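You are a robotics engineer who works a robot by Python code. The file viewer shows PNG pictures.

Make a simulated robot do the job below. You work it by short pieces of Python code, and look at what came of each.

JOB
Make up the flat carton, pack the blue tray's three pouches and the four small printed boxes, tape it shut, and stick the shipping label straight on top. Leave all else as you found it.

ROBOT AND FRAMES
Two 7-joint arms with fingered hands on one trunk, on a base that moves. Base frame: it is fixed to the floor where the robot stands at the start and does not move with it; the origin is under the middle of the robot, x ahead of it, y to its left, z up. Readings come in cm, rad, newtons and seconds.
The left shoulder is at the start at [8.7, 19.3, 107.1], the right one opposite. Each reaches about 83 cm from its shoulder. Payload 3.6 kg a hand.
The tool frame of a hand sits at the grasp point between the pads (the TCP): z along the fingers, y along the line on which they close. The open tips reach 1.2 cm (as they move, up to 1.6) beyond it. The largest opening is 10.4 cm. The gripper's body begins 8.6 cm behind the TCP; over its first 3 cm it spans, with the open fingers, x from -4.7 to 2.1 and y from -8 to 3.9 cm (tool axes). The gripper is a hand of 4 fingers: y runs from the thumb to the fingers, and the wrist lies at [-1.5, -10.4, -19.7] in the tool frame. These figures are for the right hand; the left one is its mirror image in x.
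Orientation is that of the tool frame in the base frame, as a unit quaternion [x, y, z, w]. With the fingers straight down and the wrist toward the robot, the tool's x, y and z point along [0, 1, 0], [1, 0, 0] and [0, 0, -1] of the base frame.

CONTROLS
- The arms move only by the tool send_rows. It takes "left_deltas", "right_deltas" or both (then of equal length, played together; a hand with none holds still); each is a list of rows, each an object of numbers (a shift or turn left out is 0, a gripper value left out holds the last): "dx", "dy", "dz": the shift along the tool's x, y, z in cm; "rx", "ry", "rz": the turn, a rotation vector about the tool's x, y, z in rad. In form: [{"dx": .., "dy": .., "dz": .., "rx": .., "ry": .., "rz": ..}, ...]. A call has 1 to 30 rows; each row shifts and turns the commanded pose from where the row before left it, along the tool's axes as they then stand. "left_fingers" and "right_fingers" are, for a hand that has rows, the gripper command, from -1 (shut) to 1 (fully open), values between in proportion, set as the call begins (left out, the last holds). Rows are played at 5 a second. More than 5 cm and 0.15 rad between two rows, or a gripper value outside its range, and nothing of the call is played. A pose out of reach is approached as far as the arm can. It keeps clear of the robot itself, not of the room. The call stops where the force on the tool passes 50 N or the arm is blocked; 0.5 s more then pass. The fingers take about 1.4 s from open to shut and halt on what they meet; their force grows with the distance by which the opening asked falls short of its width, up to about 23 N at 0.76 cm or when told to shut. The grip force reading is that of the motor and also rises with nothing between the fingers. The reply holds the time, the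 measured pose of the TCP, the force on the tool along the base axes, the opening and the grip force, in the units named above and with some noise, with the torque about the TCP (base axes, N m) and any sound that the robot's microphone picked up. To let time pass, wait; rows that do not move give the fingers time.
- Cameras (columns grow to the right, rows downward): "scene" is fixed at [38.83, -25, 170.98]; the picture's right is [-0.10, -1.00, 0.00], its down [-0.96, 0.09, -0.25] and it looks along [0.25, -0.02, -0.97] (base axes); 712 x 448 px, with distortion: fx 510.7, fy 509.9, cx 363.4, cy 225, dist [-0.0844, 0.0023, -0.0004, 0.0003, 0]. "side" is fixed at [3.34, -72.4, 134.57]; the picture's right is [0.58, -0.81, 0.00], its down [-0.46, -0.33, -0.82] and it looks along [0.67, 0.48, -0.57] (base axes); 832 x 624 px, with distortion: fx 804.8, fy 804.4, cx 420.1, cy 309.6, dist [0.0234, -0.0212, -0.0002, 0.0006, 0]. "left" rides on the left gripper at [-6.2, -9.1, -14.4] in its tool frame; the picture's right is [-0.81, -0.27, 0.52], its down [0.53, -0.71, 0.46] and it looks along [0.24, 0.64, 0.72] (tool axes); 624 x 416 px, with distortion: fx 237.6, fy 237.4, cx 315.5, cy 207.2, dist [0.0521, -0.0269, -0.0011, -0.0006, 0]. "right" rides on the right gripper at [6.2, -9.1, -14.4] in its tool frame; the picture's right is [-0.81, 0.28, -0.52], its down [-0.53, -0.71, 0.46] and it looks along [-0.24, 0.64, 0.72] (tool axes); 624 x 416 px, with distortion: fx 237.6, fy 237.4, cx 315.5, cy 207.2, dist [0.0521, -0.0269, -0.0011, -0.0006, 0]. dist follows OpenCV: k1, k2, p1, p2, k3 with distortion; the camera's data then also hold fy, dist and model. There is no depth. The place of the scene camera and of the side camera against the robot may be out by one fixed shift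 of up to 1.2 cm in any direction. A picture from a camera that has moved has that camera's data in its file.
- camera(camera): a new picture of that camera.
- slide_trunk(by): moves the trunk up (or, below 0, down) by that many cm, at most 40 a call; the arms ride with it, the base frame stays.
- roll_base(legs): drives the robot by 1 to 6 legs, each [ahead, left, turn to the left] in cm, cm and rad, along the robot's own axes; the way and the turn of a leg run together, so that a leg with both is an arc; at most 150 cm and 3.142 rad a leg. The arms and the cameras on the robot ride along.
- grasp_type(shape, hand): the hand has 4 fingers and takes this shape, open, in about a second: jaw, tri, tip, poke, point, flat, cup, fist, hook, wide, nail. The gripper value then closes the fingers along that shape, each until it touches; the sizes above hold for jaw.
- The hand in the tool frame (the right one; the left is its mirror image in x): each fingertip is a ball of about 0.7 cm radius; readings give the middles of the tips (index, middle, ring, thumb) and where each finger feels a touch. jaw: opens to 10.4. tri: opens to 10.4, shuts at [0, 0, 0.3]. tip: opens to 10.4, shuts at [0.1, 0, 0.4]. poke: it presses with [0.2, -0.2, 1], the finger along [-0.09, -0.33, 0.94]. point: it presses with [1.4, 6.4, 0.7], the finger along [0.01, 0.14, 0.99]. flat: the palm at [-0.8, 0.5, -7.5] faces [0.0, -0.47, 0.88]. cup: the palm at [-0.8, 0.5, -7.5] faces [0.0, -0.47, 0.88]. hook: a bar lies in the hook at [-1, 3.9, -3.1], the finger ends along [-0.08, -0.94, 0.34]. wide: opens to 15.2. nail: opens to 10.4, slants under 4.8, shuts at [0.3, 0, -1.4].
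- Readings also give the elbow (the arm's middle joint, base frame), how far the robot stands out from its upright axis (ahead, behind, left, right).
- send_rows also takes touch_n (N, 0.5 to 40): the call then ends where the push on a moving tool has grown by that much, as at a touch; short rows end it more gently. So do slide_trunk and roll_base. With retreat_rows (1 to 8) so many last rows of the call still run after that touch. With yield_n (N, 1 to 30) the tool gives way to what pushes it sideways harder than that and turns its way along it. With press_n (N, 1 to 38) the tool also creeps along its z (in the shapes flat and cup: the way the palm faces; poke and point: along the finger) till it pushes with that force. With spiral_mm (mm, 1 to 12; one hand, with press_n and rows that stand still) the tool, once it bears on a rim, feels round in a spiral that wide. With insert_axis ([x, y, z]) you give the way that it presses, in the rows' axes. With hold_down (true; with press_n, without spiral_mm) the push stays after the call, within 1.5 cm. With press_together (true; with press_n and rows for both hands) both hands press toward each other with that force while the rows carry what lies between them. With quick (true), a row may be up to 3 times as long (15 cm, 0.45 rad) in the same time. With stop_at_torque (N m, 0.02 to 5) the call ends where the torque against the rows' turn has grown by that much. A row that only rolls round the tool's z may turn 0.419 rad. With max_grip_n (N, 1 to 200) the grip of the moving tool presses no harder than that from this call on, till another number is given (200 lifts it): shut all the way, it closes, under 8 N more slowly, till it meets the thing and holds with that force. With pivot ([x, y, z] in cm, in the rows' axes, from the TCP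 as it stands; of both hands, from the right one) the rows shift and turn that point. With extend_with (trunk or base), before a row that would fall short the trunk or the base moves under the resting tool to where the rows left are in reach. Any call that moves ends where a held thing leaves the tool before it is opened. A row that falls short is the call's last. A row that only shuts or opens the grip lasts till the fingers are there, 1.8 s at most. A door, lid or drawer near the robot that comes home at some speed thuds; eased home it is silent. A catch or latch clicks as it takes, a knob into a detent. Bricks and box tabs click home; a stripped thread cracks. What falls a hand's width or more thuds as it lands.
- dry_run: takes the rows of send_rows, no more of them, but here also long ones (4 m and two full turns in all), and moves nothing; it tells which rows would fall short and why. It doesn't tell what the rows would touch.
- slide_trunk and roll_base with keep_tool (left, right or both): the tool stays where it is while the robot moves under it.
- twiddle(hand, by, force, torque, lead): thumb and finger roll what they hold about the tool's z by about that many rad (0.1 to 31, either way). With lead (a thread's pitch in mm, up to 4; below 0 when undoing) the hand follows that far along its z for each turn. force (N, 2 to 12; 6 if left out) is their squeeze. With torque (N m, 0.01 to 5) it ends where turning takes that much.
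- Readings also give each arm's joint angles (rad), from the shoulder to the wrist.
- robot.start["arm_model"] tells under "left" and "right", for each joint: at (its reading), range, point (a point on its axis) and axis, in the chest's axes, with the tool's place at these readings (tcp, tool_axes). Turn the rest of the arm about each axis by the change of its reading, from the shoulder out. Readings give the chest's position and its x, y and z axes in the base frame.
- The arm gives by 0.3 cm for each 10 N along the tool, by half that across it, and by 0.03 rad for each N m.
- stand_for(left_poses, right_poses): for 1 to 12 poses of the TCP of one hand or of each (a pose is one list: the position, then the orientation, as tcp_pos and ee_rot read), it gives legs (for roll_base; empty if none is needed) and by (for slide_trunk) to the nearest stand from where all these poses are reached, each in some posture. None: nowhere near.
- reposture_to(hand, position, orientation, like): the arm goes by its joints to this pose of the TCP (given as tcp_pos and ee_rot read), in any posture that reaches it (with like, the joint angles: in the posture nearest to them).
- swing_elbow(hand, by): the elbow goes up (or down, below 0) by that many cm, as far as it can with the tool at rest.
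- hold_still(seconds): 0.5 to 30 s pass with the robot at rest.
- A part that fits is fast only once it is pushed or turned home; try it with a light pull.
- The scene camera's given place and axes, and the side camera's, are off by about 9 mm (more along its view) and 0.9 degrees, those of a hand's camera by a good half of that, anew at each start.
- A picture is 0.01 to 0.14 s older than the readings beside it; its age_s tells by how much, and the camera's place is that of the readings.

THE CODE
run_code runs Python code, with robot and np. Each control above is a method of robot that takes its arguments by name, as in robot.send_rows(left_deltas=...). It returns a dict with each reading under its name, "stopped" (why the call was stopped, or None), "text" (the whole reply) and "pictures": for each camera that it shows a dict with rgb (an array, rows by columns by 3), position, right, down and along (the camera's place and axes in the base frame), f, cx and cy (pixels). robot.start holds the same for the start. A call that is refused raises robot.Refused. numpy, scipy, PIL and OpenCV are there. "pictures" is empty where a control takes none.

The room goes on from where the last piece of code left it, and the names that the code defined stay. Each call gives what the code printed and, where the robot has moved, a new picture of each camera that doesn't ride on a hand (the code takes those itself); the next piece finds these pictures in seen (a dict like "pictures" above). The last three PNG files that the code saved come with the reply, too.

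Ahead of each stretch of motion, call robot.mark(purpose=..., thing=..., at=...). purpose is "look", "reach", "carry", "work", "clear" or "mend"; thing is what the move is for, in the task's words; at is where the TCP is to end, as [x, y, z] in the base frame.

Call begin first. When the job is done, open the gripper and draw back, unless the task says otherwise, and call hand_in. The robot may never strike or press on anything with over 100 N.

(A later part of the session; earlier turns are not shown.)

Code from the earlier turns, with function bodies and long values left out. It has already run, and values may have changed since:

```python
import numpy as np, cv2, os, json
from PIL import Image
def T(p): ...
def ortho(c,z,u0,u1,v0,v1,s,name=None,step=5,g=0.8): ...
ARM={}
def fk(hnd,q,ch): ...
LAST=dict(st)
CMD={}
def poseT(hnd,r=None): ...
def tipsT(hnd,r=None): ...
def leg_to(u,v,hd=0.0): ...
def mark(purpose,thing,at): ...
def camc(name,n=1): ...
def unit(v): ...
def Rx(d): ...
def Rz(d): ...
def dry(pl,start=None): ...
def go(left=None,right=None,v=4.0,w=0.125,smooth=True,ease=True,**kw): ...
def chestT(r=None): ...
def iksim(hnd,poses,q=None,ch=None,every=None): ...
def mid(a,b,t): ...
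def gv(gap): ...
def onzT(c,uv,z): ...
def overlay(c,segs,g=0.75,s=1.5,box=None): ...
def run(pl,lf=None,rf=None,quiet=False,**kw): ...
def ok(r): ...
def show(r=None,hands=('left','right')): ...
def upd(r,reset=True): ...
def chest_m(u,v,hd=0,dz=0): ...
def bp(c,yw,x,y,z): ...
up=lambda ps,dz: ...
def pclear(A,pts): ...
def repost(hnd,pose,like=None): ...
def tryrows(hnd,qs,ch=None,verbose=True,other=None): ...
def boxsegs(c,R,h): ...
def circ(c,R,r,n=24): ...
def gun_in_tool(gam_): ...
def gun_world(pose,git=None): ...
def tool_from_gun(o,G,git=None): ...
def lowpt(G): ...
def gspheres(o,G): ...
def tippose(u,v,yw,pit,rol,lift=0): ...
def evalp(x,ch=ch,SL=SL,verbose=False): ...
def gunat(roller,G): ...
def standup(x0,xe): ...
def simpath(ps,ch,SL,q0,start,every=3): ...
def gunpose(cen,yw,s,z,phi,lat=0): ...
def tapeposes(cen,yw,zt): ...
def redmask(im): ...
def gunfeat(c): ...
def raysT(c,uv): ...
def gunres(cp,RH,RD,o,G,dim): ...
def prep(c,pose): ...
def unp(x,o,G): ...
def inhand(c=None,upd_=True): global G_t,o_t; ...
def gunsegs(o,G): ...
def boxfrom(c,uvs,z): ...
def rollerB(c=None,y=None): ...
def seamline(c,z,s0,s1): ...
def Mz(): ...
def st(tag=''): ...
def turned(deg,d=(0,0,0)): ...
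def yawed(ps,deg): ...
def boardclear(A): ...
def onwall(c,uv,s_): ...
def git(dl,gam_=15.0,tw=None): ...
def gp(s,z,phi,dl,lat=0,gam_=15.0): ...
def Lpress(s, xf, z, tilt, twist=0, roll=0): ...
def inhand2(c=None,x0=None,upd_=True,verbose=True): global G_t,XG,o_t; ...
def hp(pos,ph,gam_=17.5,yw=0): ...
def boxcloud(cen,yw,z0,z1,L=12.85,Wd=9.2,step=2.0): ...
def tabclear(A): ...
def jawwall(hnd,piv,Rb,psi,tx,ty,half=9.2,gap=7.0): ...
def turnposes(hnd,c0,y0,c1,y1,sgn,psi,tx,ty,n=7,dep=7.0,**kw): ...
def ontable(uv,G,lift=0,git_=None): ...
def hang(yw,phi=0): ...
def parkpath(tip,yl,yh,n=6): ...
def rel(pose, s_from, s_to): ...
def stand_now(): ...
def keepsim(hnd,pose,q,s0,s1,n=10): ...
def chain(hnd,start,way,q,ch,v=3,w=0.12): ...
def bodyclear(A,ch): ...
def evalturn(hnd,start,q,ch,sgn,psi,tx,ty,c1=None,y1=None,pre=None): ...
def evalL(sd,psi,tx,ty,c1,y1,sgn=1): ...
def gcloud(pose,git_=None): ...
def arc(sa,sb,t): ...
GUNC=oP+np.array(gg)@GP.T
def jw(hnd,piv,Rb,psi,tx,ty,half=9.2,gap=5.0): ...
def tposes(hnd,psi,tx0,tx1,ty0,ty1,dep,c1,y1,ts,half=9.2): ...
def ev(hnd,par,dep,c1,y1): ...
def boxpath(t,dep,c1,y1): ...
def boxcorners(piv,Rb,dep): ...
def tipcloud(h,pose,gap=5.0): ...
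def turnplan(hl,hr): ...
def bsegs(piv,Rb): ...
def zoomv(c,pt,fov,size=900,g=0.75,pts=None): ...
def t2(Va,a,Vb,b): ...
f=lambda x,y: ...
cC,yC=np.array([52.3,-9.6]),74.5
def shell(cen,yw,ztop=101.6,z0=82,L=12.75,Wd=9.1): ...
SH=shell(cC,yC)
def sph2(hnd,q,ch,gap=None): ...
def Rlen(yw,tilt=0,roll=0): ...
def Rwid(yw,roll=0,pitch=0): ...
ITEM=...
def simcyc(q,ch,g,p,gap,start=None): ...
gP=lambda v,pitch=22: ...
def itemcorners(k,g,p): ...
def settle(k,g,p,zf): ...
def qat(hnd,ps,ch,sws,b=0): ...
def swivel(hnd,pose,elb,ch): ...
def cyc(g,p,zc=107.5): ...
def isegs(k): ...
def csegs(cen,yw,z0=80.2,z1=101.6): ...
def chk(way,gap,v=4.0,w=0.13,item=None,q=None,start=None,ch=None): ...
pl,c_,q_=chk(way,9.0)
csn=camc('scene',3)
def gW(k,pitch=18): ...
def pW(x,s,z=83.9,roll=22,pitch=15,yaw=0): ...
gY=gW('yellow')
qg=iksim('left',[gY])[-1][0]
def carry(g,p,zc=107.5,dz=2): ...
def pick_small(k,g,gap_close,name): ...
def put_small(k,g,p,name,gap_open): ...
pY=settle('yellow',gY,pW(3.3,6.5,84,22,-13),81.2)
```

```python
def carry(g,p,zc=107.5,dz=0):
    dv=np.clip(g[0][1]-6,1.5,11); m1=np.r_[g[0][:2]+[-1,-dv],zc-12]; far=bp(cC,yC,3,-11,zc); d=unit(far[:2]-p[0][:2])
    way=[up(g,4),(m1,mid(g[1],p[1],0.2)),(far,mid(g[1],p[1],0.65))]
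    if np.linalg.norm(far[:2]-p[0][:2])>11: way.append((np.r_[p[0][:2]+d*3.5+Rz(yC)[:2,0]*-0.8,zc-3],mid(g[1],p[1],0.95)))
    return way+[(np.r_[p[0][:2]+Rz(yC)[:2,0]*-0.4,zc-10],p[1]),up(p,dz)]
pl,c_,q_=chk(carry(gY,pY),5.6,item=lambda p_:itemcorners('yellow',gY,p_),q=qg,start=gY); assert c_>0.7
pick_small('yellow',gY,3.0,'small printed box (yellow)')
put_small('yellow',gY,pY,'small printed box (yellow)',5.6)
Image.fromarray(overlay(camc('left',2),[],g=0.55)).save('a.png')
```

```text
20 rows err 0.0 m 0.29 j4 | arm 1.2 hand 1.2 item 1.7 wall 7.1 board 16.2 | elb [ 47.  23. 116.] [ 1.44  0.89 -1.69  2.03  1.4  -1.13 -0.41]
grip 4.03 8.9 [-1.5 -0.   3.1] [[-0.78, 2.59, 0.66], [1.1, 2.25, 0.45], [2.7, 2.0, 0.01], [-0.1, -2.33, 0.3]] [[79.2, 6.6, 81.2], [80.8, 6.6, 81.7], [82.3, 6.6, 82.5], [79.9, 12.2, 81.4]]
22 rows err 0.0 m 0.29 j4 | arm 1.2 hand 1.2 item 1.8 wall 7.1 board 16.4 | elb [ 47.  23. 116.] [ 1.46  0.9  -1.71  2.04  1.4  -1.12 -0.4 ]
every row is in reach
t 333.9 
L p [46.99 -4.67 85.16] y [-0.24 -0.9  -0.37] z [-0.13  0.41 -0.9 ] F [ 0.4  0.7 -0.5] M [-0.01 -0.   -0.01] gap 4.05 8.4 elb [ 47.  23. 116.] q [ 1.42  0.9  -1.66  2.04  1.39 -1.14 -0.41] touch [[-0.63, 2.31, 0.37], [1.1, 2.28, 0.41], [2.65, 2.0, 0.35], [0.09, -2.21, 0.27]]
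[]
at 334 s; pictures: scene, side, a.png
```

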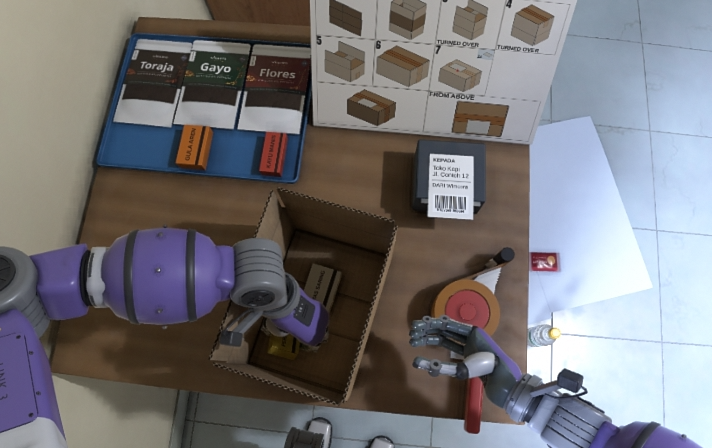

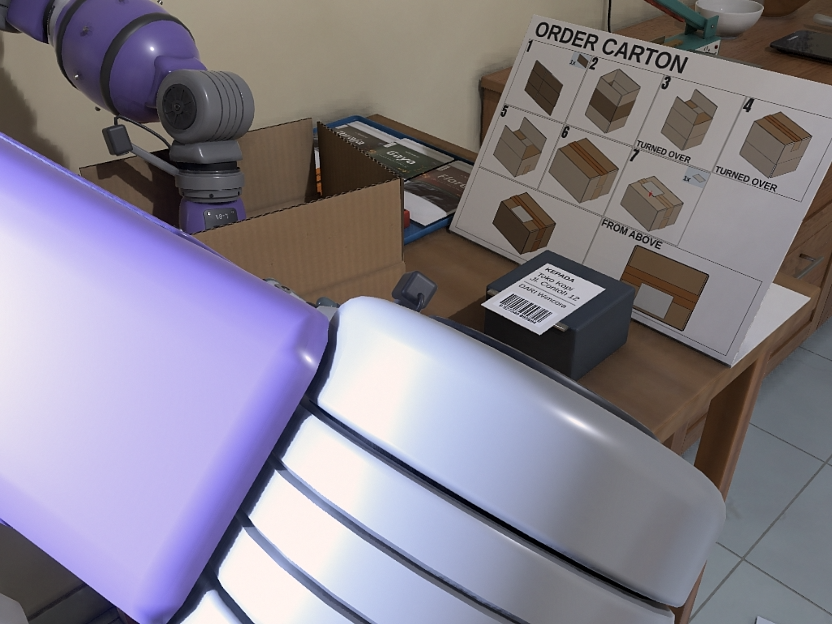

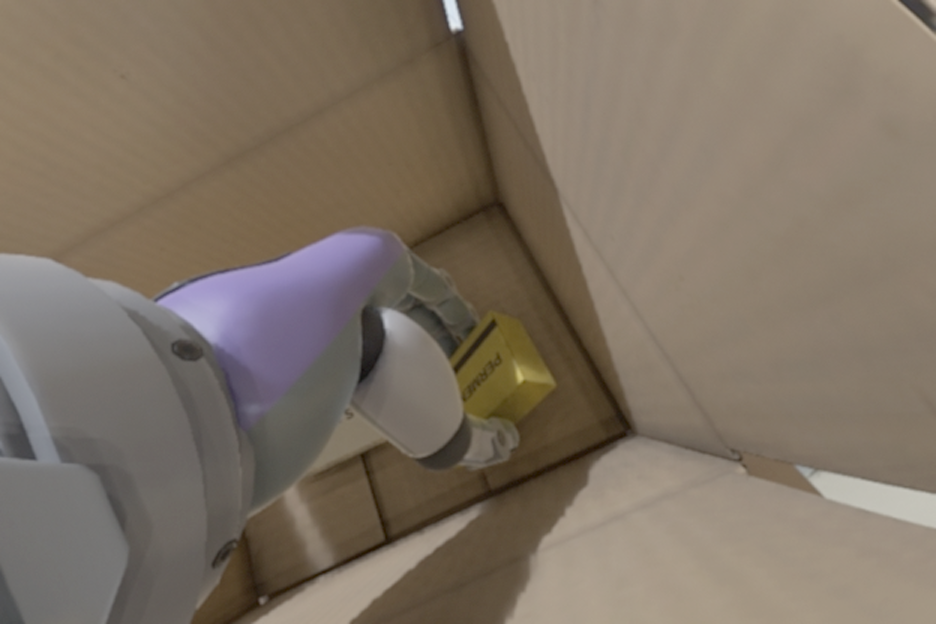

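```python
def gW(k,pitch=18): u,v,w_,l_,yw=ITEM[k]; return (np.array([u-0.5,v,81.95]),Rwid(yw,0,pitch))
def back_way(c0,g,pre=5.5):
    far=bp(cC,yC,3,-11,106); d=unit(far[:2]-c0[0][:2]); way=[(np.r_[c0[0][:2],max(c0[0][2]+2,97)],c0[1])]
    if np.linalg.norm(far[:2]-c0[0][:2])>11: way.append((np.r_[c0[0][:2]+d*3.5,104],mid(c0[1],g[1],0.08)))
    dv=np.clip(g[0][1]-6,0.5,5)
    return way+[(far,mid(c0[1],g[1],0.45)),(np.r_[g[0][:2]+[-2,-dv],96],mid(c0[1],g[1],0.92)),up(g,pre)]
def release(name,gap):
    c=CMD['left']; mark('clear',name,up(c,3.5)[0]); r=run({'left':[c]*2+[up(c,1.0),up(c,3.5)]},lf=gv(gap),quiet=True); print('released',[l for l in r['text'].split('\n') if 'heard' in l])
gR=gW('red')
pR=settle('red',gR,pW(5.2,-3.5,84,24,-5),81.3); print(pR[0],((itemcorners('red',gR,pR)-[*cC,0])@Rz(yC)).round(1).tolist(),((tipcloud('left',pR,4.6)[:,:3]-[*cC,0])@Rz(yC)).round(1).tolist())
pl,c_,q_=chk([up(CMD['left'],3.5)]+back_way(up(CMD['left'],3.5),gR)+[gR],5.3)
pl,c2_,q_=chk(carry(gR,pR),4.8,item=lambda p_:itemcorners('red',gR,p_),q=q_,start=gR)
assert c_>0.7
release('small printed box (yellow)',5.5)
pl,c_,q_=chk(back_way(CMD['left'],gR),5.3); d=dry(pl); assert 'every row is in reach' in d['text']
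mark('reach','small printed box (red)',gR[0]); ok(run(pl,lf=gv(5.1)))
cl=camc('left',3); csn=camc('scene',3); sg=sum([isegs(k) for k in('red','orange')],[])
Image.fromarray(np.hstack([overlay(cl,sg,s=2,box=(150,50,624,416)),overlay(csn,sg+csegs(cC,yC),s=2,box=(80,60,480,426))])).save('a.png')
```

```text
[57.06 -5.52 85.02] [[3.7, 0.2, 84.0], [2.9, -0.7, 85.9], [7.0, 0.2, 85.5], [6.1, -0.7, 87.4], [4.9, -6.8, 81.3], [4.1, -7.7, 83.2], [8.2, -6.8, 82.8], [7.4, -7.7, 84.7]] [[2.5, -2.9, 83.5], [2.6, -4.6, 83.4], [2.4, -6.2, 83.5], [8.1, -3.5, 86.0]]
19 rows err 0.0 m 0.28 j4 | arm 2.9 hand 1.3 item 9.0 wall 6.6 board 11.3 | elb [ 49.  16. 112.] [ 1.3   0.63 -1.18  0.69  2.   -0.96 -1.88]
17 rows err 0.0 m 0.57 j4 | arm 1.2 hand -0.4 item 1.0 wall 9.5 board 11.3 | elb [ 49.  20. 116.] [ 1.5   0.79 -1.65  1.76  1.43 -1.14 -0.63]
released []
17 rows err 0.0 m 0.28 j4 | arm 6.2 hand 1.3 item 9.0 wall 6.7 board 12.3 | elb [ 49.  19. 114.] [ 1.38  0.76 -1.23  0.92  1.97 -0.96 -1.7 ]
every row is in reach
t 339.8 
L p [79.74  2.29 87.43] y [-0.06 -1.    0.  ] z [ 0.3  -0.02 -0.95] F [-0.2  0.1  0.8] M [-0.02 -0.01 -0.01] gap 5.09 0.0 elb [ 48.  19. 114.] q [ 1.37  0.76 -1.21  0.92  1.96 -0.97 -1.7 ] touch
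at 340 s; pictures: scene, side, a.png
```

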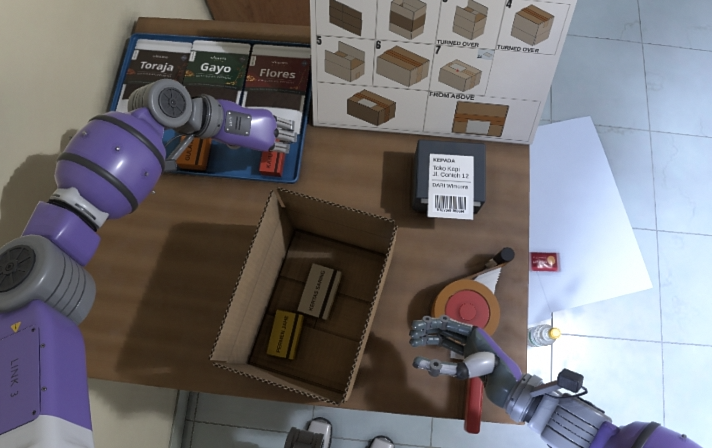

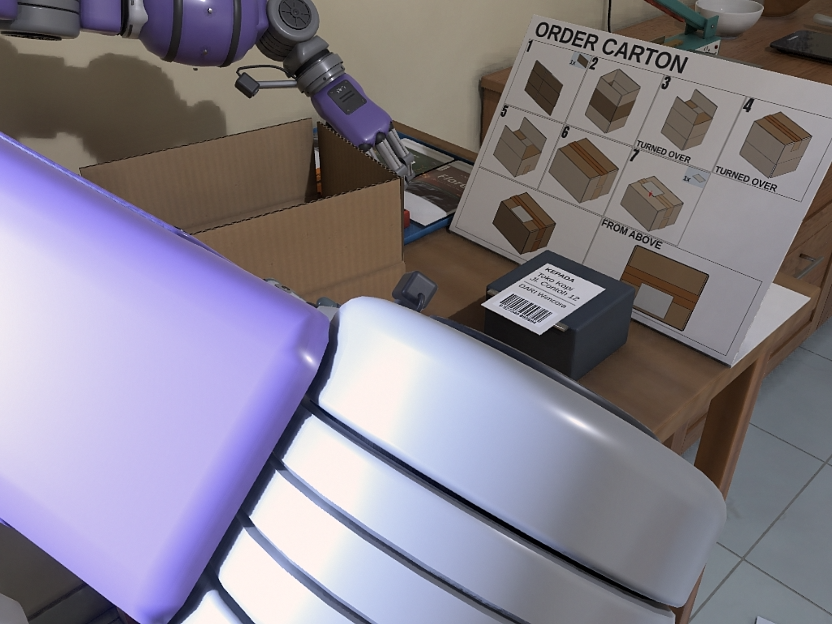

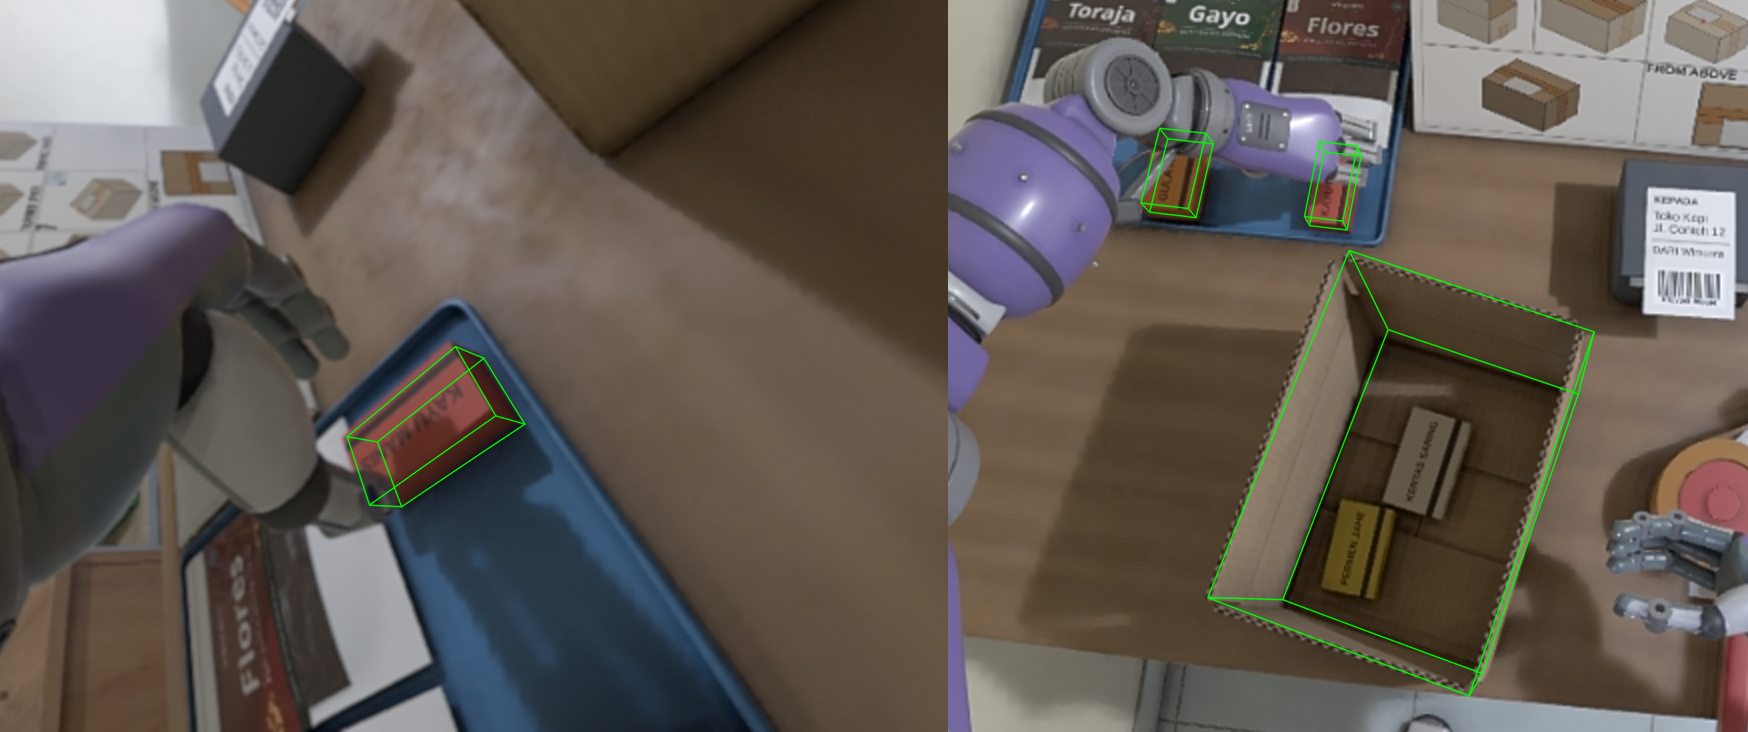

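```python
qg=iksim('left',[gR])[-1][0]
for x,ro,pi_,yw,z in [(5.0,31,3,3,85.5),(5.0,33,0,5,85.5),(4.8,30,5,3,85.5)]:
    pR=pW(x,-3.2,z,ro,pi_,yw); C=((itemcorners('red',gR,pR)-[*cC,0])@Rz(yC)); print(C[np.argsort(C[:,2])[:3]].round(1).tolist(),((tipcloud('left',pR,4.4)[:,:3]-[*cC,0])@Rz(yC)).round(1).tolist())
    chk(carry(gR,pR),4.4,item=lambda p_:itemcorners('red',gR,p_),q=qg,start=gR)
```

```text
[[5.1, -6.9, 82.2], [3.7, 0.4, 83.9], [8.2, -6.7, 84.0]] [[2.7, -2.7, 83.6], [2.7, -4.4, 83.7], [2.5, -6.1, 84.1], [7.7, -3.1, 86.8]]
17 rows err 0.0 m 0.45 j4 | arm 3.0 hand 0.8 item 1.0 wall 9.6 board 11.3 | elb [ 50.  20. 117.] [ 1.55  0.78 -1.72  1.89  1.2  -1.17 -0.42]
[[5.5, -6.7, 82.0], [4.3, -7.5, 83.9], [8.5, -6.5, 84.0]] [[2.7, -2.8, 83.6], [2.8, -4.5, 83.6], [2.7, -6.2, 83.8], [7.6, -3.0, 86.9]]
17 rows err 0.0 m 0.49 j4 | arm 2.8 hand 0.9 item 0.7 wall 9.9 board 11.2 | elb [ 50.  18. 117.] [ 1.56  0.74 -1.73  1.84  1.24 -1.21 -0.37]
[[4.8, -7.0, 82.3], [3.6, 0.4, 83.8], [7.9, -6.8, 84.1]] [[2.4, -2.8, 83.7], [2.4, -4.5, 83.8], [2.2, -6.1, 84.2], [7.5, -3.1, 86.7]]
17 rows err 0.0 m 0.42 j4 | arm 2.9 hand 1.0 item 1.3 wall 9.4 board 11.3 | elb [ 49.  20. 117.] [ 1.54  0.79 -1.72  1.92  1.16 -1.15 -0.42]
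at 340 s; pictures: none, as the robot has not moved
```

```python
pR=pW(5.0,-3.2,85.55,31,2,4)
pick_small('red',gR,2.2,'small printed box (red)')
put_small('red',gR,pR,'small printed box (red)',4.4)
c=CMD['left']; mark('clear','small printed box (red)',up(c,4)[0])
r=run({'left':[c]*2+[(c[0]+Rz(yC)@[-0.2,0,1.0],c[1]),(c[0]+Rz(yC)@[-1,0,3.5],c[1])]},lf=gv(4.5),quiet=True); print([l for l in r['text'].split('\n') if 'heard' in l])
Image.fromarray(overlay(camc('left',2),[],g=0.55)).save('a.png')
```

```text
grip 3.32 9.3 [ 0.4 -0.1  0.1] [[-0.64, 1.87, 0.4], [1.14, 1.71, 0.31], [2.74, 1.57, 0.0], [-0.07, -1.98, 0.29]] [[79.0, 0.0, 81.5], [80.7, -0.1, 82.0], [82.2, -0.2, 82.9], [79.8, 4.6, 81.7]]
19 rows err 0.0 m 0.46 j4 | arm 2.9 hand 0.8 item 0.9 wall 9.7 board 10.7 | elb [ 49.  20. 117.] [ 1.52  0.77 -1.69  1.88  1.21 -1.19 -0.41]
every row is in reach
t 346.7 
L p [56.78 -5.6  85.64] y [-0.17 -0.84 -0.52] z [ 0.13  0.5  -0.86] F [ 0.2 -0.4  0.1] M [0. 0. 0.] gap 3.34 9.4 elb [ 50.  20. 117.] q [ 1.54  0.77 -1.71  1.88  1.21 -1.19 -0.41] touch [[-0.55, 1.95, 0.46], [1.03, 1.79, 0.29], [2.71, 1.7, 0.04], [0.04, -2.02, 0.28]]
[]
[]
at 349 s; pictures: scene, side, a.png
```

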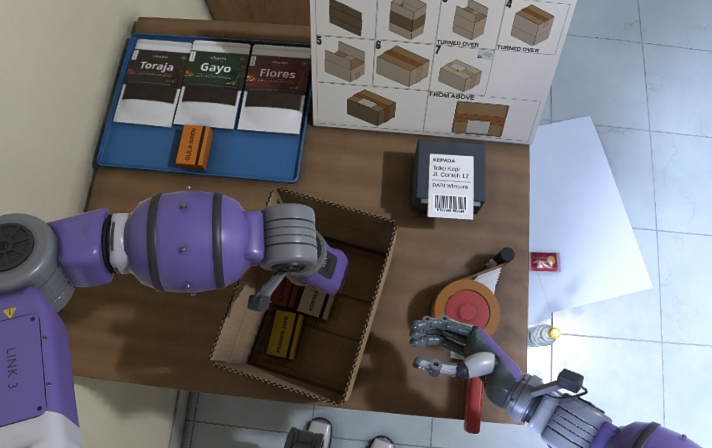

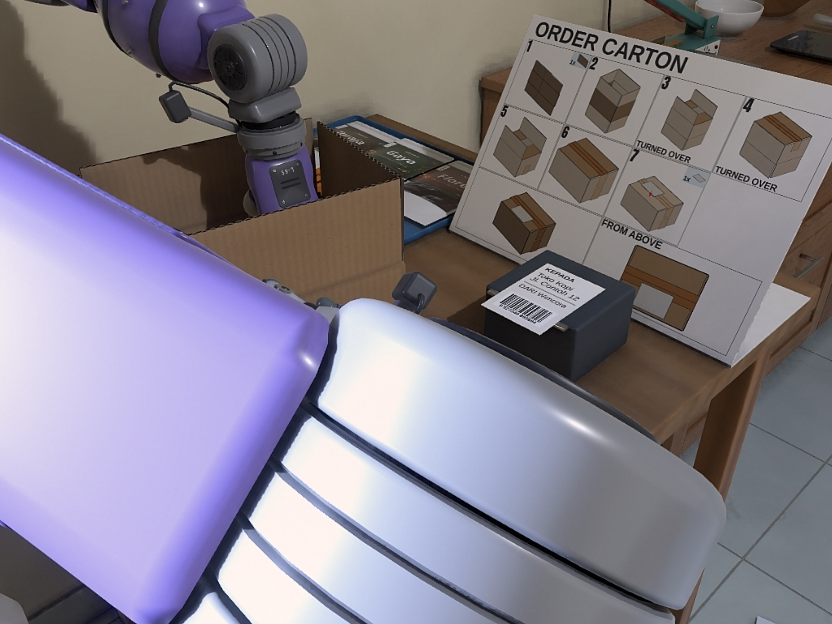

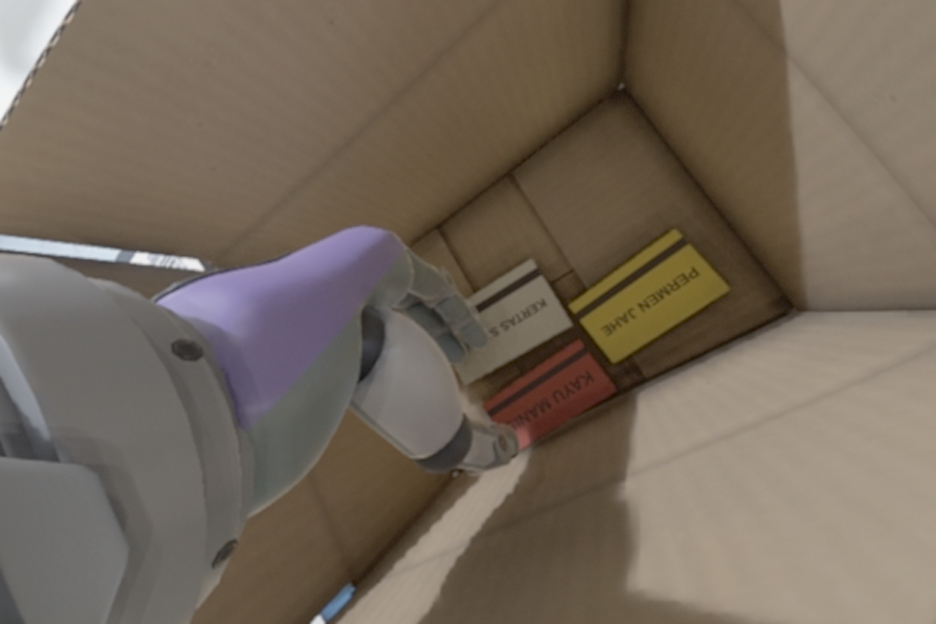

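```python
s0=stand_now(); sdD=(s0[0],s0[1],s0[2],s0[3]-10); chD=chest_m(*sdD); ch0=chestT(); print(s0,(chD[0]+chD[1]@ARM['left']['pt'][1]).round(1))
gO=gW('orange'); hiO=(gO[0]+[-3,0,16],gO[1]); c0=CMD['left']
way=[(np.r_[c0[0][:2]+Rz(yC)[:2,0]*-0.8,98],c0[1]),(bp(cC,yC,3,-11,106),mid(c0[1],gO[1],0.45)),(np.array([72,8,103.5]),mid(c0[1],gO[1],0.85)),hiO]
pl,c_,q_=chk(way,5.5)
for t in np.linspace(0,1,6)[1:]: q_=iksim('left',[up(hiO,-10*t)],q_,chest_m(*s0[:3],s0[3]-10*t))[-1][0]
print(q_.round(2),fk('left',q_,chD)[2][3].round(0))
_,_,q_=chk([gO],6,q=q_,start=up(hiO,-10),ch=chD)
pO=settle('orange',gO,pW(-1.0,6.5,84,20,-13),81.2)
_,_,q2=chk(carry(gO,pO),5.8,item=lambda p_:itemcorners('orange',gO,p_),q=q_,start=gO,ch=chD)
dP=(np.array([88.5,16.2,82.3]),Rwid(-2.5,0,42)); gP1=(np.array([83.3,16.2,81.4]),Rwid(-2.5,0,25))
_,_,q3=chk(back_way(pO,dP,3)+[dP,(dP[0]+[-8.5,0,0],dP[1]),gP1],7,q=q2,start=pO,ch=chD)
pP=pW(0.5,0.5,89,17,2)
_,_,q4=chk(carry(gP1,pP,110),13,q=q3,start=gP1,ch=chD)
qr=keepsim('right',poseT('right'),np.array(LAST['right_joint angles']),s0,sdD); print(qr[0].round(2),qr[1],qr[2].round(0))
```

```text
(np.float64(14.95622610259118), np.float64(-12.812735881464597), np.float64(-12.342142640327376), np.float64(-1.8499999999999943)) [ 25.6   4.4 115.4]
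15 rows err 0.0 m 0.47 j4 | arm 7.1 hand 1.4 item 9.0 wall 2.0 board 24.6 | elb [ 45.  27. 120.] [ 1.53  1.09 -1.25  0.99  2.12 -1.23 -1.82]
[ 1.6   1.19 -1.2   1.14  2.12 -1.2  -1.77] [ 45.  29. 110.]
3 rows err 0.0 m 0.73 j5 | arm 10.9 hand 18.5 item 9.0 wall 2.4 board 99.0 | elb [ 48.  25. 107.] [ 1.56  0.99 -1.2   0.79  2.14 -1.21 -1.97]
22 rows err 0.0 m 0.18 j4 | arm 0.1 hand 1.2 item 2.0 wall 3.5 board 14.6 | elb [ 51.  22. 110.] [ 1.8   0.88 -1.64  2.28  1.55 -1.23 -0.15]
27 rows err 0.0 m 0.18 j4 | arm 1.6 hand 1.4 item 9.0 wall 1.2 board 16.1 | elb [ 49.  24. 107.] [ 1.53  0.94 -1.16  0.75  2.14 -1.11 -2.05]
21 rows err 0.0 m 0.21 j4 | arm 4.1 hand 0.0 item 9.0 wall 4.4 board 12.7 | elb [ 50.  24. 112.] [ 1.87  0.96 -1.55  2.29  1.5  -1.2  -0.33]
[ 2.34  1.32 -2.5   2.44  0.58  0.11  2.77] 7.884315510987794e-06 [ 20. -64. 116.]
at 349 s; pictures: none, as the robot has not moved
```

```python
sdK=(19.3,-13.2,-14,s0[3]); chK=chest_m(*sdK); print((chK[0]+chK[1]@ARM['left']['pt'][1]).round(1))
hiK=(gO[0]+[0,-2,9],gO[1]); hiO=rel(hiK,sdK,s0)
way=[(np.r_[c0[0][:2]+Rz(yC)[:2,0]*-0.8,98],c0[1]),(bp(cC,yC,3,-11,106),mid(c0[1],hiO[1],0.45)),(np.array([73,8,101.5]),mid(c0[1],hiO[1],0.85)),hiO]
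plA,c_,q_=chk(way,5.5); print(hiO[0])
_,_,q_=chk([up(gO,4),gO],6,q=q_,start=hiK,ch=chK)
pO=settle('orange',gO,pW(-1.0,6.4,84,20,-14),81.2)
_,_,q2=chk(carry(gO,pO),5.8,item=lambda p_:itemcorners('orange',gO,p_),q=q_,start=gO,ch=chK)
_,_,q3=chk(back_way(pO,dP,3)+[dP,(dP[0]+[-8.5,0,0],dP[1]),gP1],7,q=q2,start=pO,ch=chK)
_,_,q4=chk(carry(gP1,pP,110),13,q=q3,start=gP1,ch=chK)
print(pclear(sph2('right',LAST['right_joint angles'],chK),SH),pclear(sph2('right',LAST['right_joint angles'],chK),GUNC))
```

```text
[ 27.9   4.3 125.7]
16 rows err 0.0 m 0.47 j4 | arm 7.0 hand 1.4 item 9.0 wall 2.1 board 23.5 | elb [ 43.  28. 118.] [ 1.35  1.12 -1.26  1.04  2.19 -1.07 -1.89]
[75.06 17.29 90.95]
4 rows err 0.0 m 0.55 j4 | arm 14.8 hand 18.6 item 9.0 wall 3.6 board 99.0 | elb [ 51.  22. 113.] [ 1.22  0.89 -1.23  0.58  2.29 -1.12 -2.21]
22 rows err 0.0 m 0.15 j4 | arm 1.8 hand 1.2 item 2.0 wall 4.1 board 16.3 | elb [ 53.  20. 116.] [ 1.46  0.85 -1.81  2.17  1.3  -1.04 -0.16]
27 rows err 125.2 m 0.00 j2 | arm -4.5 hand -1.6 item 9.0 wall 3.5 board 12.6 | elb [ 29. -11.  98.] [ 0.47 -0.4  -1.92  0.03  1.62 -1.88 -3.  ]
21 rows err 192.3 m 0.00 j1 | arm 12.7 hand 23.0 item 9.0 wall -33.0 board 23.5 | elb [ 16.  22. 103.] [2.85 2.57 1.99 0.03 0.83 2.01 2.17]
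6.192484930234773 7.375697543428449
at 349 s; pictures: none, as the robot has not moved
```

```python
for sd in [sdK,(20.5,-13.2,-14,s0[3]),(19.3,-13.2,-14,s0[3]-3)]:
    c_=chest_m(*sd); print(sd)
    for nm,ps in [('drag y60',(np.array([88.5,16.2,82.3]),Rwid(60,0,5))),('drag y45 p15',(np.array([88.5,16.2,82.3]),Rwid(45,0,15))),('drag y35 p25',(np.array([88.5,16.2,82.3]),Rwid(35,0,25))),('grasp p25',gP1),('grasp p20 u82.3',(np.array([82.3,16.2,81.4]),Rwid(-2.5,0,20))),('grasp p30',(np.array([83,16.2,81.4]),Rwid(-2.5,0,30)))]:
        print('  ',nm,[(q.round(1).tolist(),round(float(m),2)) for q,m,b in qat('left',ps,c_,[60,90])])
```

```text
(19.3, -13.2, -14, np.float64(-1.8499999999999943))
   drag y60 [([1.2, 0.7, -0.8, 0.6, 1.5, -0.7, -0.8], 0.59), ([1.3, 0.8, -1.4, 0.6, 2.0, -0.6, -0.8], 0.59)]
   drag y45 p15 [([1.1, 0.8, -0.8, 0.7, 1.5, -0.7, -1.1], 0.78), ([1.3, 0.8, -1.4, 0.7, 2.0, -0.5, -1.1], 0.78)]
   drag y35 p25 [([1.0, 0.8, -0.7, 0.8, 1.5, -0.6, -1.3], 0.89), ([1.3, 0.9, -1.4, 0.8, 2.0, -0.4, -1.3], 0.84)]
   grasp p25 [([1.1, 0.8, -0.8, 0.5, 1.9, -1.1, -2.3], 0.33), ([1.3, 0.8, -1.4, 0.5, 2.5, -1.0, -2.4], 0.33)]
   grasp p20 u82.3 [([1.2, 0.7, -0.8, 0.4, 1.9, -1.2, -2.2], 0.18), ([1.3, 0.8, -1.4, 0.4, 2.5, -1.1, -2.3], 0.18)]
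   grasp p30 [([1.0, 0.8, -0.7, 0.7, 2.0, -1.0, -2.3], 0.49), ([1.2, 0.9, -1.3, 0.7, 2.5, -0.9, -2.4], 0.34)]
(20.5, -13.2, -14, np.float64(-1.8499999999999943))
   drag y60 [([1.1, 0.8, -0.7, 0.7, 1.4, -0.7, -0.7], 0.88), ([1.3, 0.9, -1.4, 0.7, 1.9, -0.5, -0.7], 0.85)]
   drag y45 p15 [([1.0, 0.8, -0.7, 0.8, 1.4, -0.7, -1.0], 0.88), ([1.3, 0.9, -1.4, 0.8, 1.9, -0.5, -1.0], 0.83)]
   drag y35 p25 [([0.9, 0.8, -0.6, 0.9, 1.4, -0.6, -1.2], 0.85), ([1.2, 0.9, -1.4, 0.9, 1.9, -0.4, -1.2], 0.73)]
   grasp p25 [([1.0, 0.8, -0.7, 0.6, 1.9, -1.1, -2.2], 0.49), ([1.2, 0.9, -1.3, 0.6, 2.5, -1.0, -2.3], 0.4)]
   grasp p20 u82.3 [([1.1, 0.8, -0.7, 0.6, 1.9, -1.2, -2.1], 0.49), ([1.2, 0.9, -1.4, 0.6, 2.4, -1.0, -2.2], 0.45)]
   grasp p30 [([0.9, 0.9, -0.6, 0.8, 1.9, -1.0, -2.2], 0.46), ([1.1, 1.0, -1.3, 0.8, 2.5, -0.8, -2.4], 0.36)]
(19.3, -13.2, -14, np.float64(-4.849999999999994))
   drag y60 [([1.2, 0.8, -0.7, 0.8, 1.3, -0.8, -0.6], 0.86), ([1.4, 0.9, -1.4, 0.8, 1.8, -0.6, -0.6], 0.81)]
   drag y45 p15 [([1.1, 0.8, -0.7, 0.9, 1.4, -0.8, -0.9], 0.84), ([1.4, 1.0, -1.4, 0.9, 1.9, -0.5, -0.9], 0.77)]
   drag y35 p25 [([1.0, 0.9, -0.6, 1.0, 1.4, -0.7, -1.1], 0.79), ([1.3, 1.0, -1.4, 1.0, 1.8, -0.4, -1.1], 0.66)]
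   grasp p25 [([1.1, 0.9, -0.7, 0.8, 1.9, -1.1, -2.1], 0.47), ([1.3, 1.0, -1.4, 0.8, 2.4, -0.9, -2.2], 0.43)]
   grasp p20 u82.3 [([1.1, 0.9, -0.7, 0.7, 1.9, -1.2, -2.0], 0.48), ([1.4, 1.0, -1.4, 0.7, 2.4, -1.0, -2.2], 0.46)]
   grasp p30 [([0.9, 0.9, -0.6, 0.9, 1.9, -1.0, -2.1], 0.44), ([1.3, 1.1, -1.3, 0.9, 2.5, -0.8, -2.3], 0.4)]
at 349 s; pictures: none, as the robot has not moved
```

```python
sdK=(20.2,-13.2,-14,s0[3]); chK=chest_m(*sdK)
hiK=(gO[0]+[0,-2.5,8],gO[1]); hiO=rel(hiK,sdK,s0)
way=[(np.r_[c0[0][:2]+Rz(yC)[:2,0]*-0.8,98],c0[1]),(bp(cC,yC,3,-11,106),mid(c0[1],hiO[1],0.45)),(np.array([72.5,8,101.5]),mid(c0[1],hiO[1],0.85)),hiO]
plA,c_,q_=chk(way,5.5); d=dry(plA); assert 'every row is in reach' in d['text'] and c_>0.7
mark('reach','small printed box (orange)',gO[0])
ok(run(plA,lf=gv(6.1)))
r=robot.roll_base(legs=[leg_to(sdK[0],sdK[1],np.radians(sdK[2]))]); upd(r); show(r,('left','right')); print(stand_now())
cl=camc('left',3); csn=camc('scene',3); sg=isegs('orange')
Image.fromarray(np.hstack([overlay(cl,sg,s=2,box=(150,50,624,416)),overlay(csn,sg+csegs(cC,yC),s=2,box=(80,60,480,426))])).save('a.png')
```

```text
16 rows err 0.0 m 0.47 j4 | arm 7.1 hand 1.4 item 9.0 wall 1.8 board 23.6 | elb [ 42.  29. 118.] [ 1.33  1.14 -1.27  1.1   2.2  -1.02 -1.88]
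every row is in reach
t 352.5 
L p [74.07 16.86 90.05] y [-0.03 -1.   -0.  ] z [ 0.31 -0.01 -0.95] F [0.1 0.6 0.5] M [-0.    0.02 -0.02] gap 6.17 0.1 elb [ 42.  28. 118.] q [ 1.31  1.14 -1.25  1.1   2.18 -1.02 -1.87] touch 
t 353.8 
L p [80.05 14.78 89.87] y [-0.06 -1.   -0.  ] z [ 0.31 -0.02 -0.95] F [-0.3  0.5 -0.6] M [0.01 0.03 0.  ] gap 6.17 0.0 elb [ 48.  27. 118.] q [ 1.31  1.14 -1.25  1.1   2.18 -1.02 -1.87] touch 
R p [ 51.24 -26.52  97.61] y [ 0.72  0.   -0.69] z [0.08 0.99 0.08] F [ 0.4 -0.8  0.1] M [0.02 0.02 0.04] gap 5.1 0.0 elb [ 26. -64. 120.] q [ 1.58  1.18 -2.12  2.14  0.74  0.24  2.43] touch 
(np.float64(20.2297648131312), np.float64(-13.0183799147743), np.float64(-13.488058230589022), np.float64(-1.799999999999983))
at 354 s; pictures: scene, side, a.png
```

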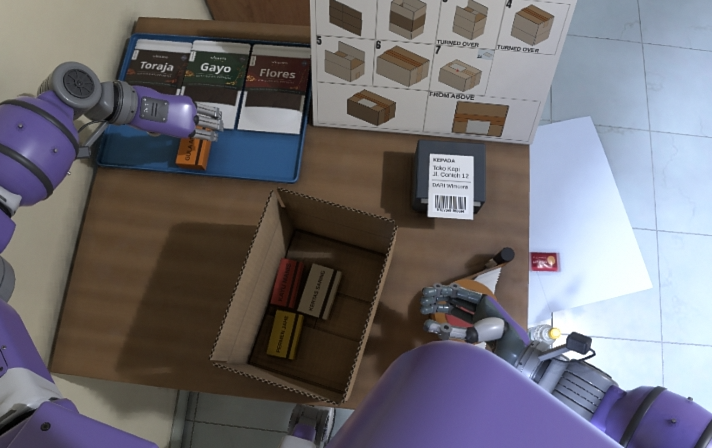

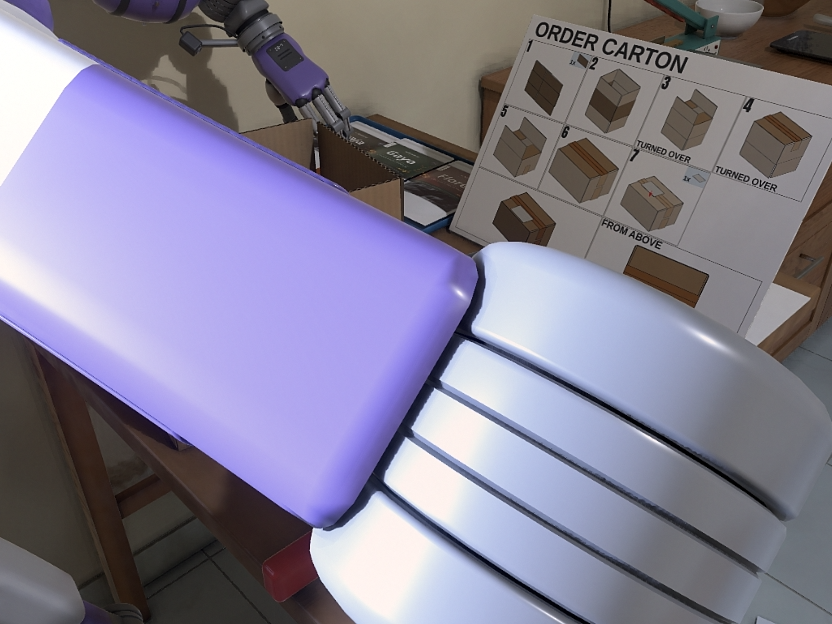

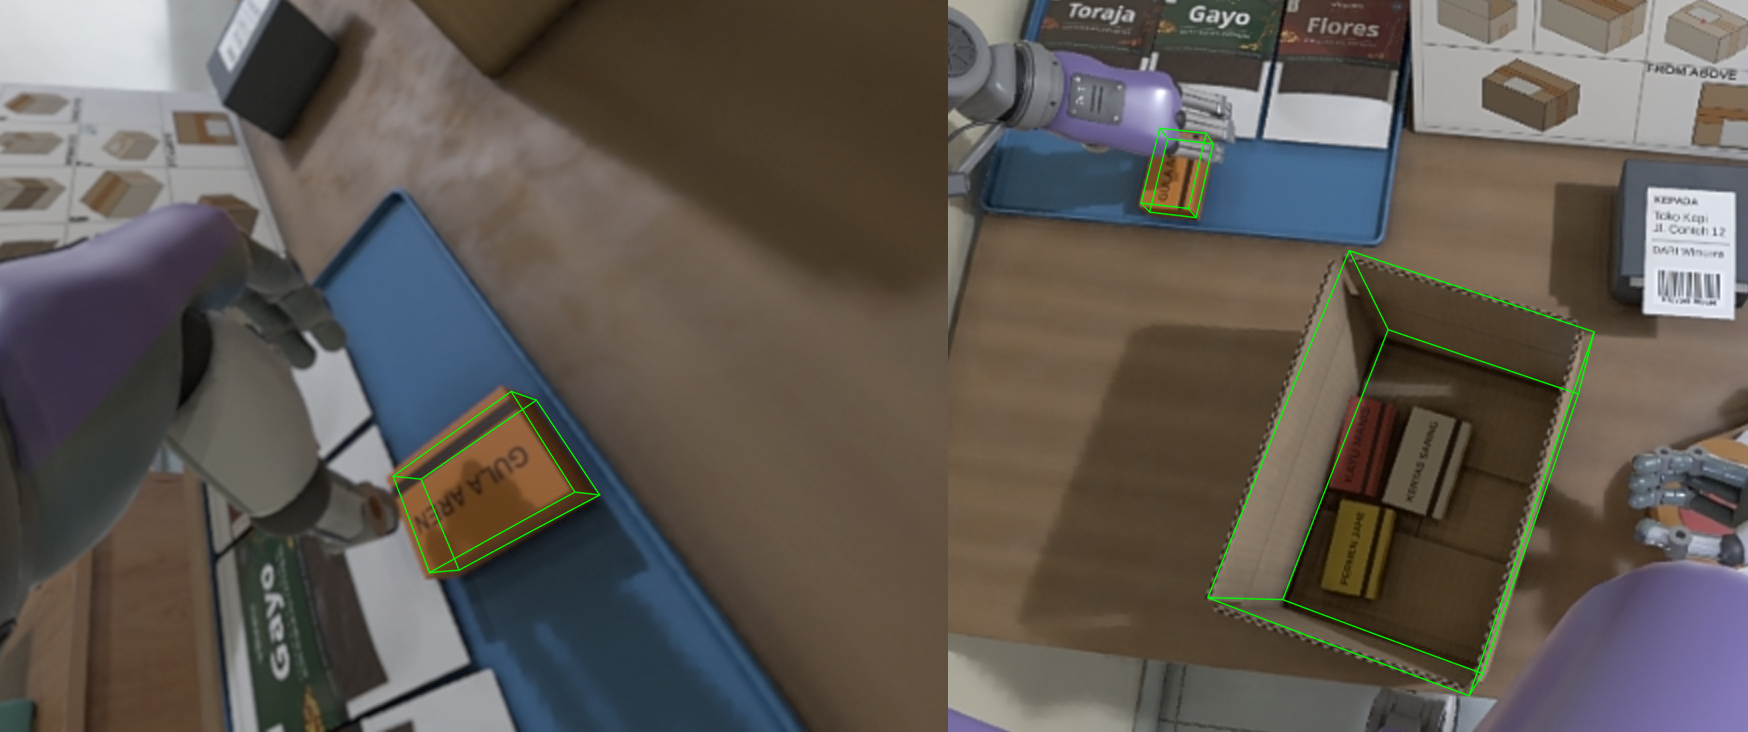

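```python
def pick_small(k,g,gap_close,name,via=()):
    mark('reach',name,g[0]); r=ok(go(left=list(via)+[g],v=2.0,quiet=True))
    r=run({'left':[g]*2},lf=gv(gap_close),max_grip_n=9,quiet=True)
    print('grip',LAST['left_finger_gap'],LAST['left_grasp_force'],T(LAST['left_force']).round(1))
    assert abs(LAST['left_finger_gap']-ITEM[k][2])<0.7 and LAST['left_grasp_force']>3
pO=settle('orange',gO,pW(-1.0,6.3,84,20,-14),81.2)
_,_,qg=chk([up(gO,3),gO],6); _,c_,_=chk(carry(gO,pO),5.8,item=lambda p_:itemcorners('orange',gO,p_),q=qg,start=gO); assert c_>0.7
pick_small('orange',gO,3.2,'small printed box (orange)',[up(gO,3)])
put_small('orange',gO,pO,'small printed box (orange)',5.8)
release('small printed box (orange)',5.7)
Image.fromarray(overlay(camc('left',2),[],g=0.55)).save('a.png')
```

```text
4 rows err 0.0 m 0.58 j5 | arm 15.7 hand 18.2 item 9.0 wall 3.3 board 99.0 | elb [ 50.  24. 114.] [ 1.2   0.96 -1.22  0.73  2.28 -1.07 -2.17]
22 rows err 0.0 m 0.11 j4 | arm 1.7 hand 1.2 item 1.9 wall 3.6 board 16.3 | elb [ 54.  20. 115.] [ 1.45  0.85 -1.79  2.2   1.26 -1.06 -0.13]
grip 4.54 8.9 [-0.5 -1.3 -0.6]
24 rows err 0.0 m 0.11 j4 | arm 1.5 hand 1.2 item 2.1 wall 3.5 board 15.4 | elb [ 53.  21. 115.] [ 1.41  0.85 -1.75  2.2   1.26 -1.08 -0.14]
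every row is in reach
t 361.9 
L p [45.97 -8.83 85.55] y [-0.25 -0.91 -0.34] z [-0.14  0.38 -0.91] F [ 0.4  0.6 -0.4] M [0.04 0.01 0.03] gap 4.47 8.4 elb [ 54.  20. 115.] q [ 1.44  0.85 -1.77  2.2   1.26 -1.07 -0.13] touch [[-0.68, 2.56, 0.37], [0.99, 2.44, 0.29], [2.7, 2.28, 0.01], [-0.02, -2.52, 0.31]]
[]
released []
at 364 s; pictures: scene, side, a.png
```

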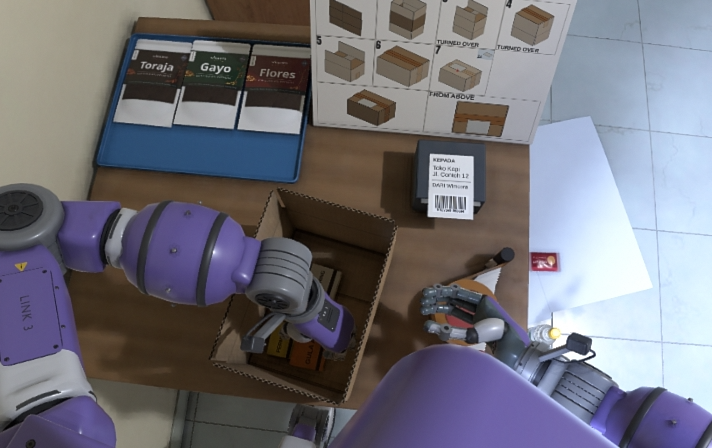

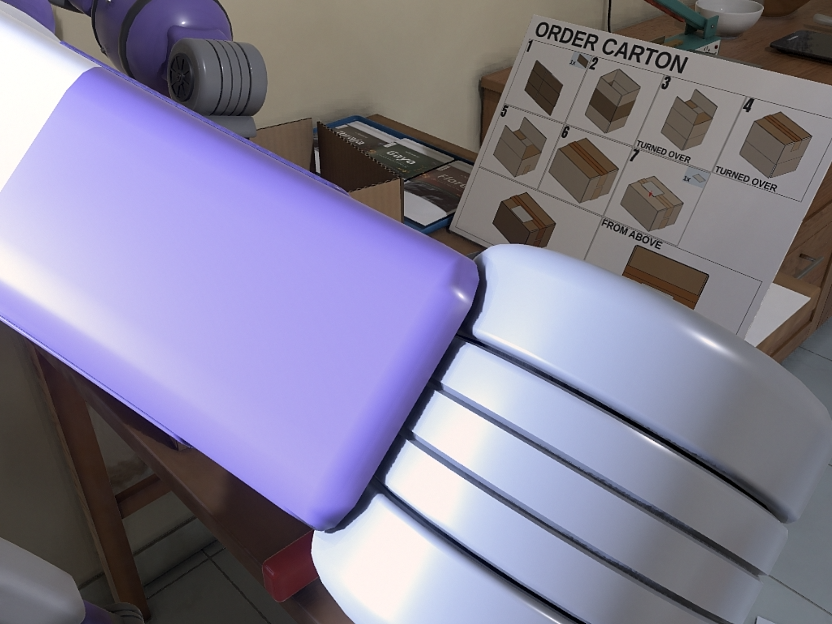

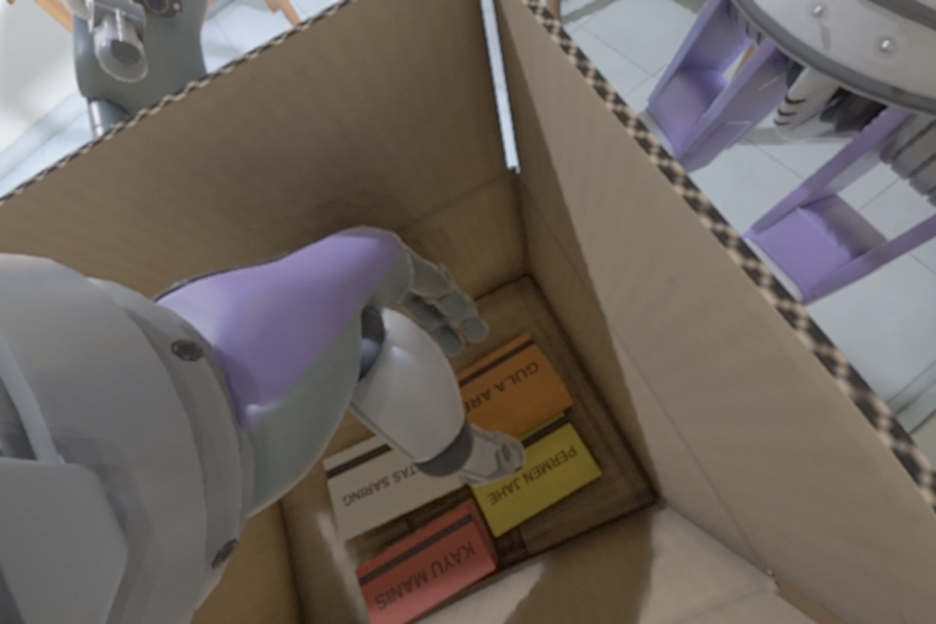

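```python
S22=camc('scene',6); ortho(S22,80.95,72,110,-6,40,24,'a.png',step=2);
```

```text
at 364 s; pictures: a.png
```

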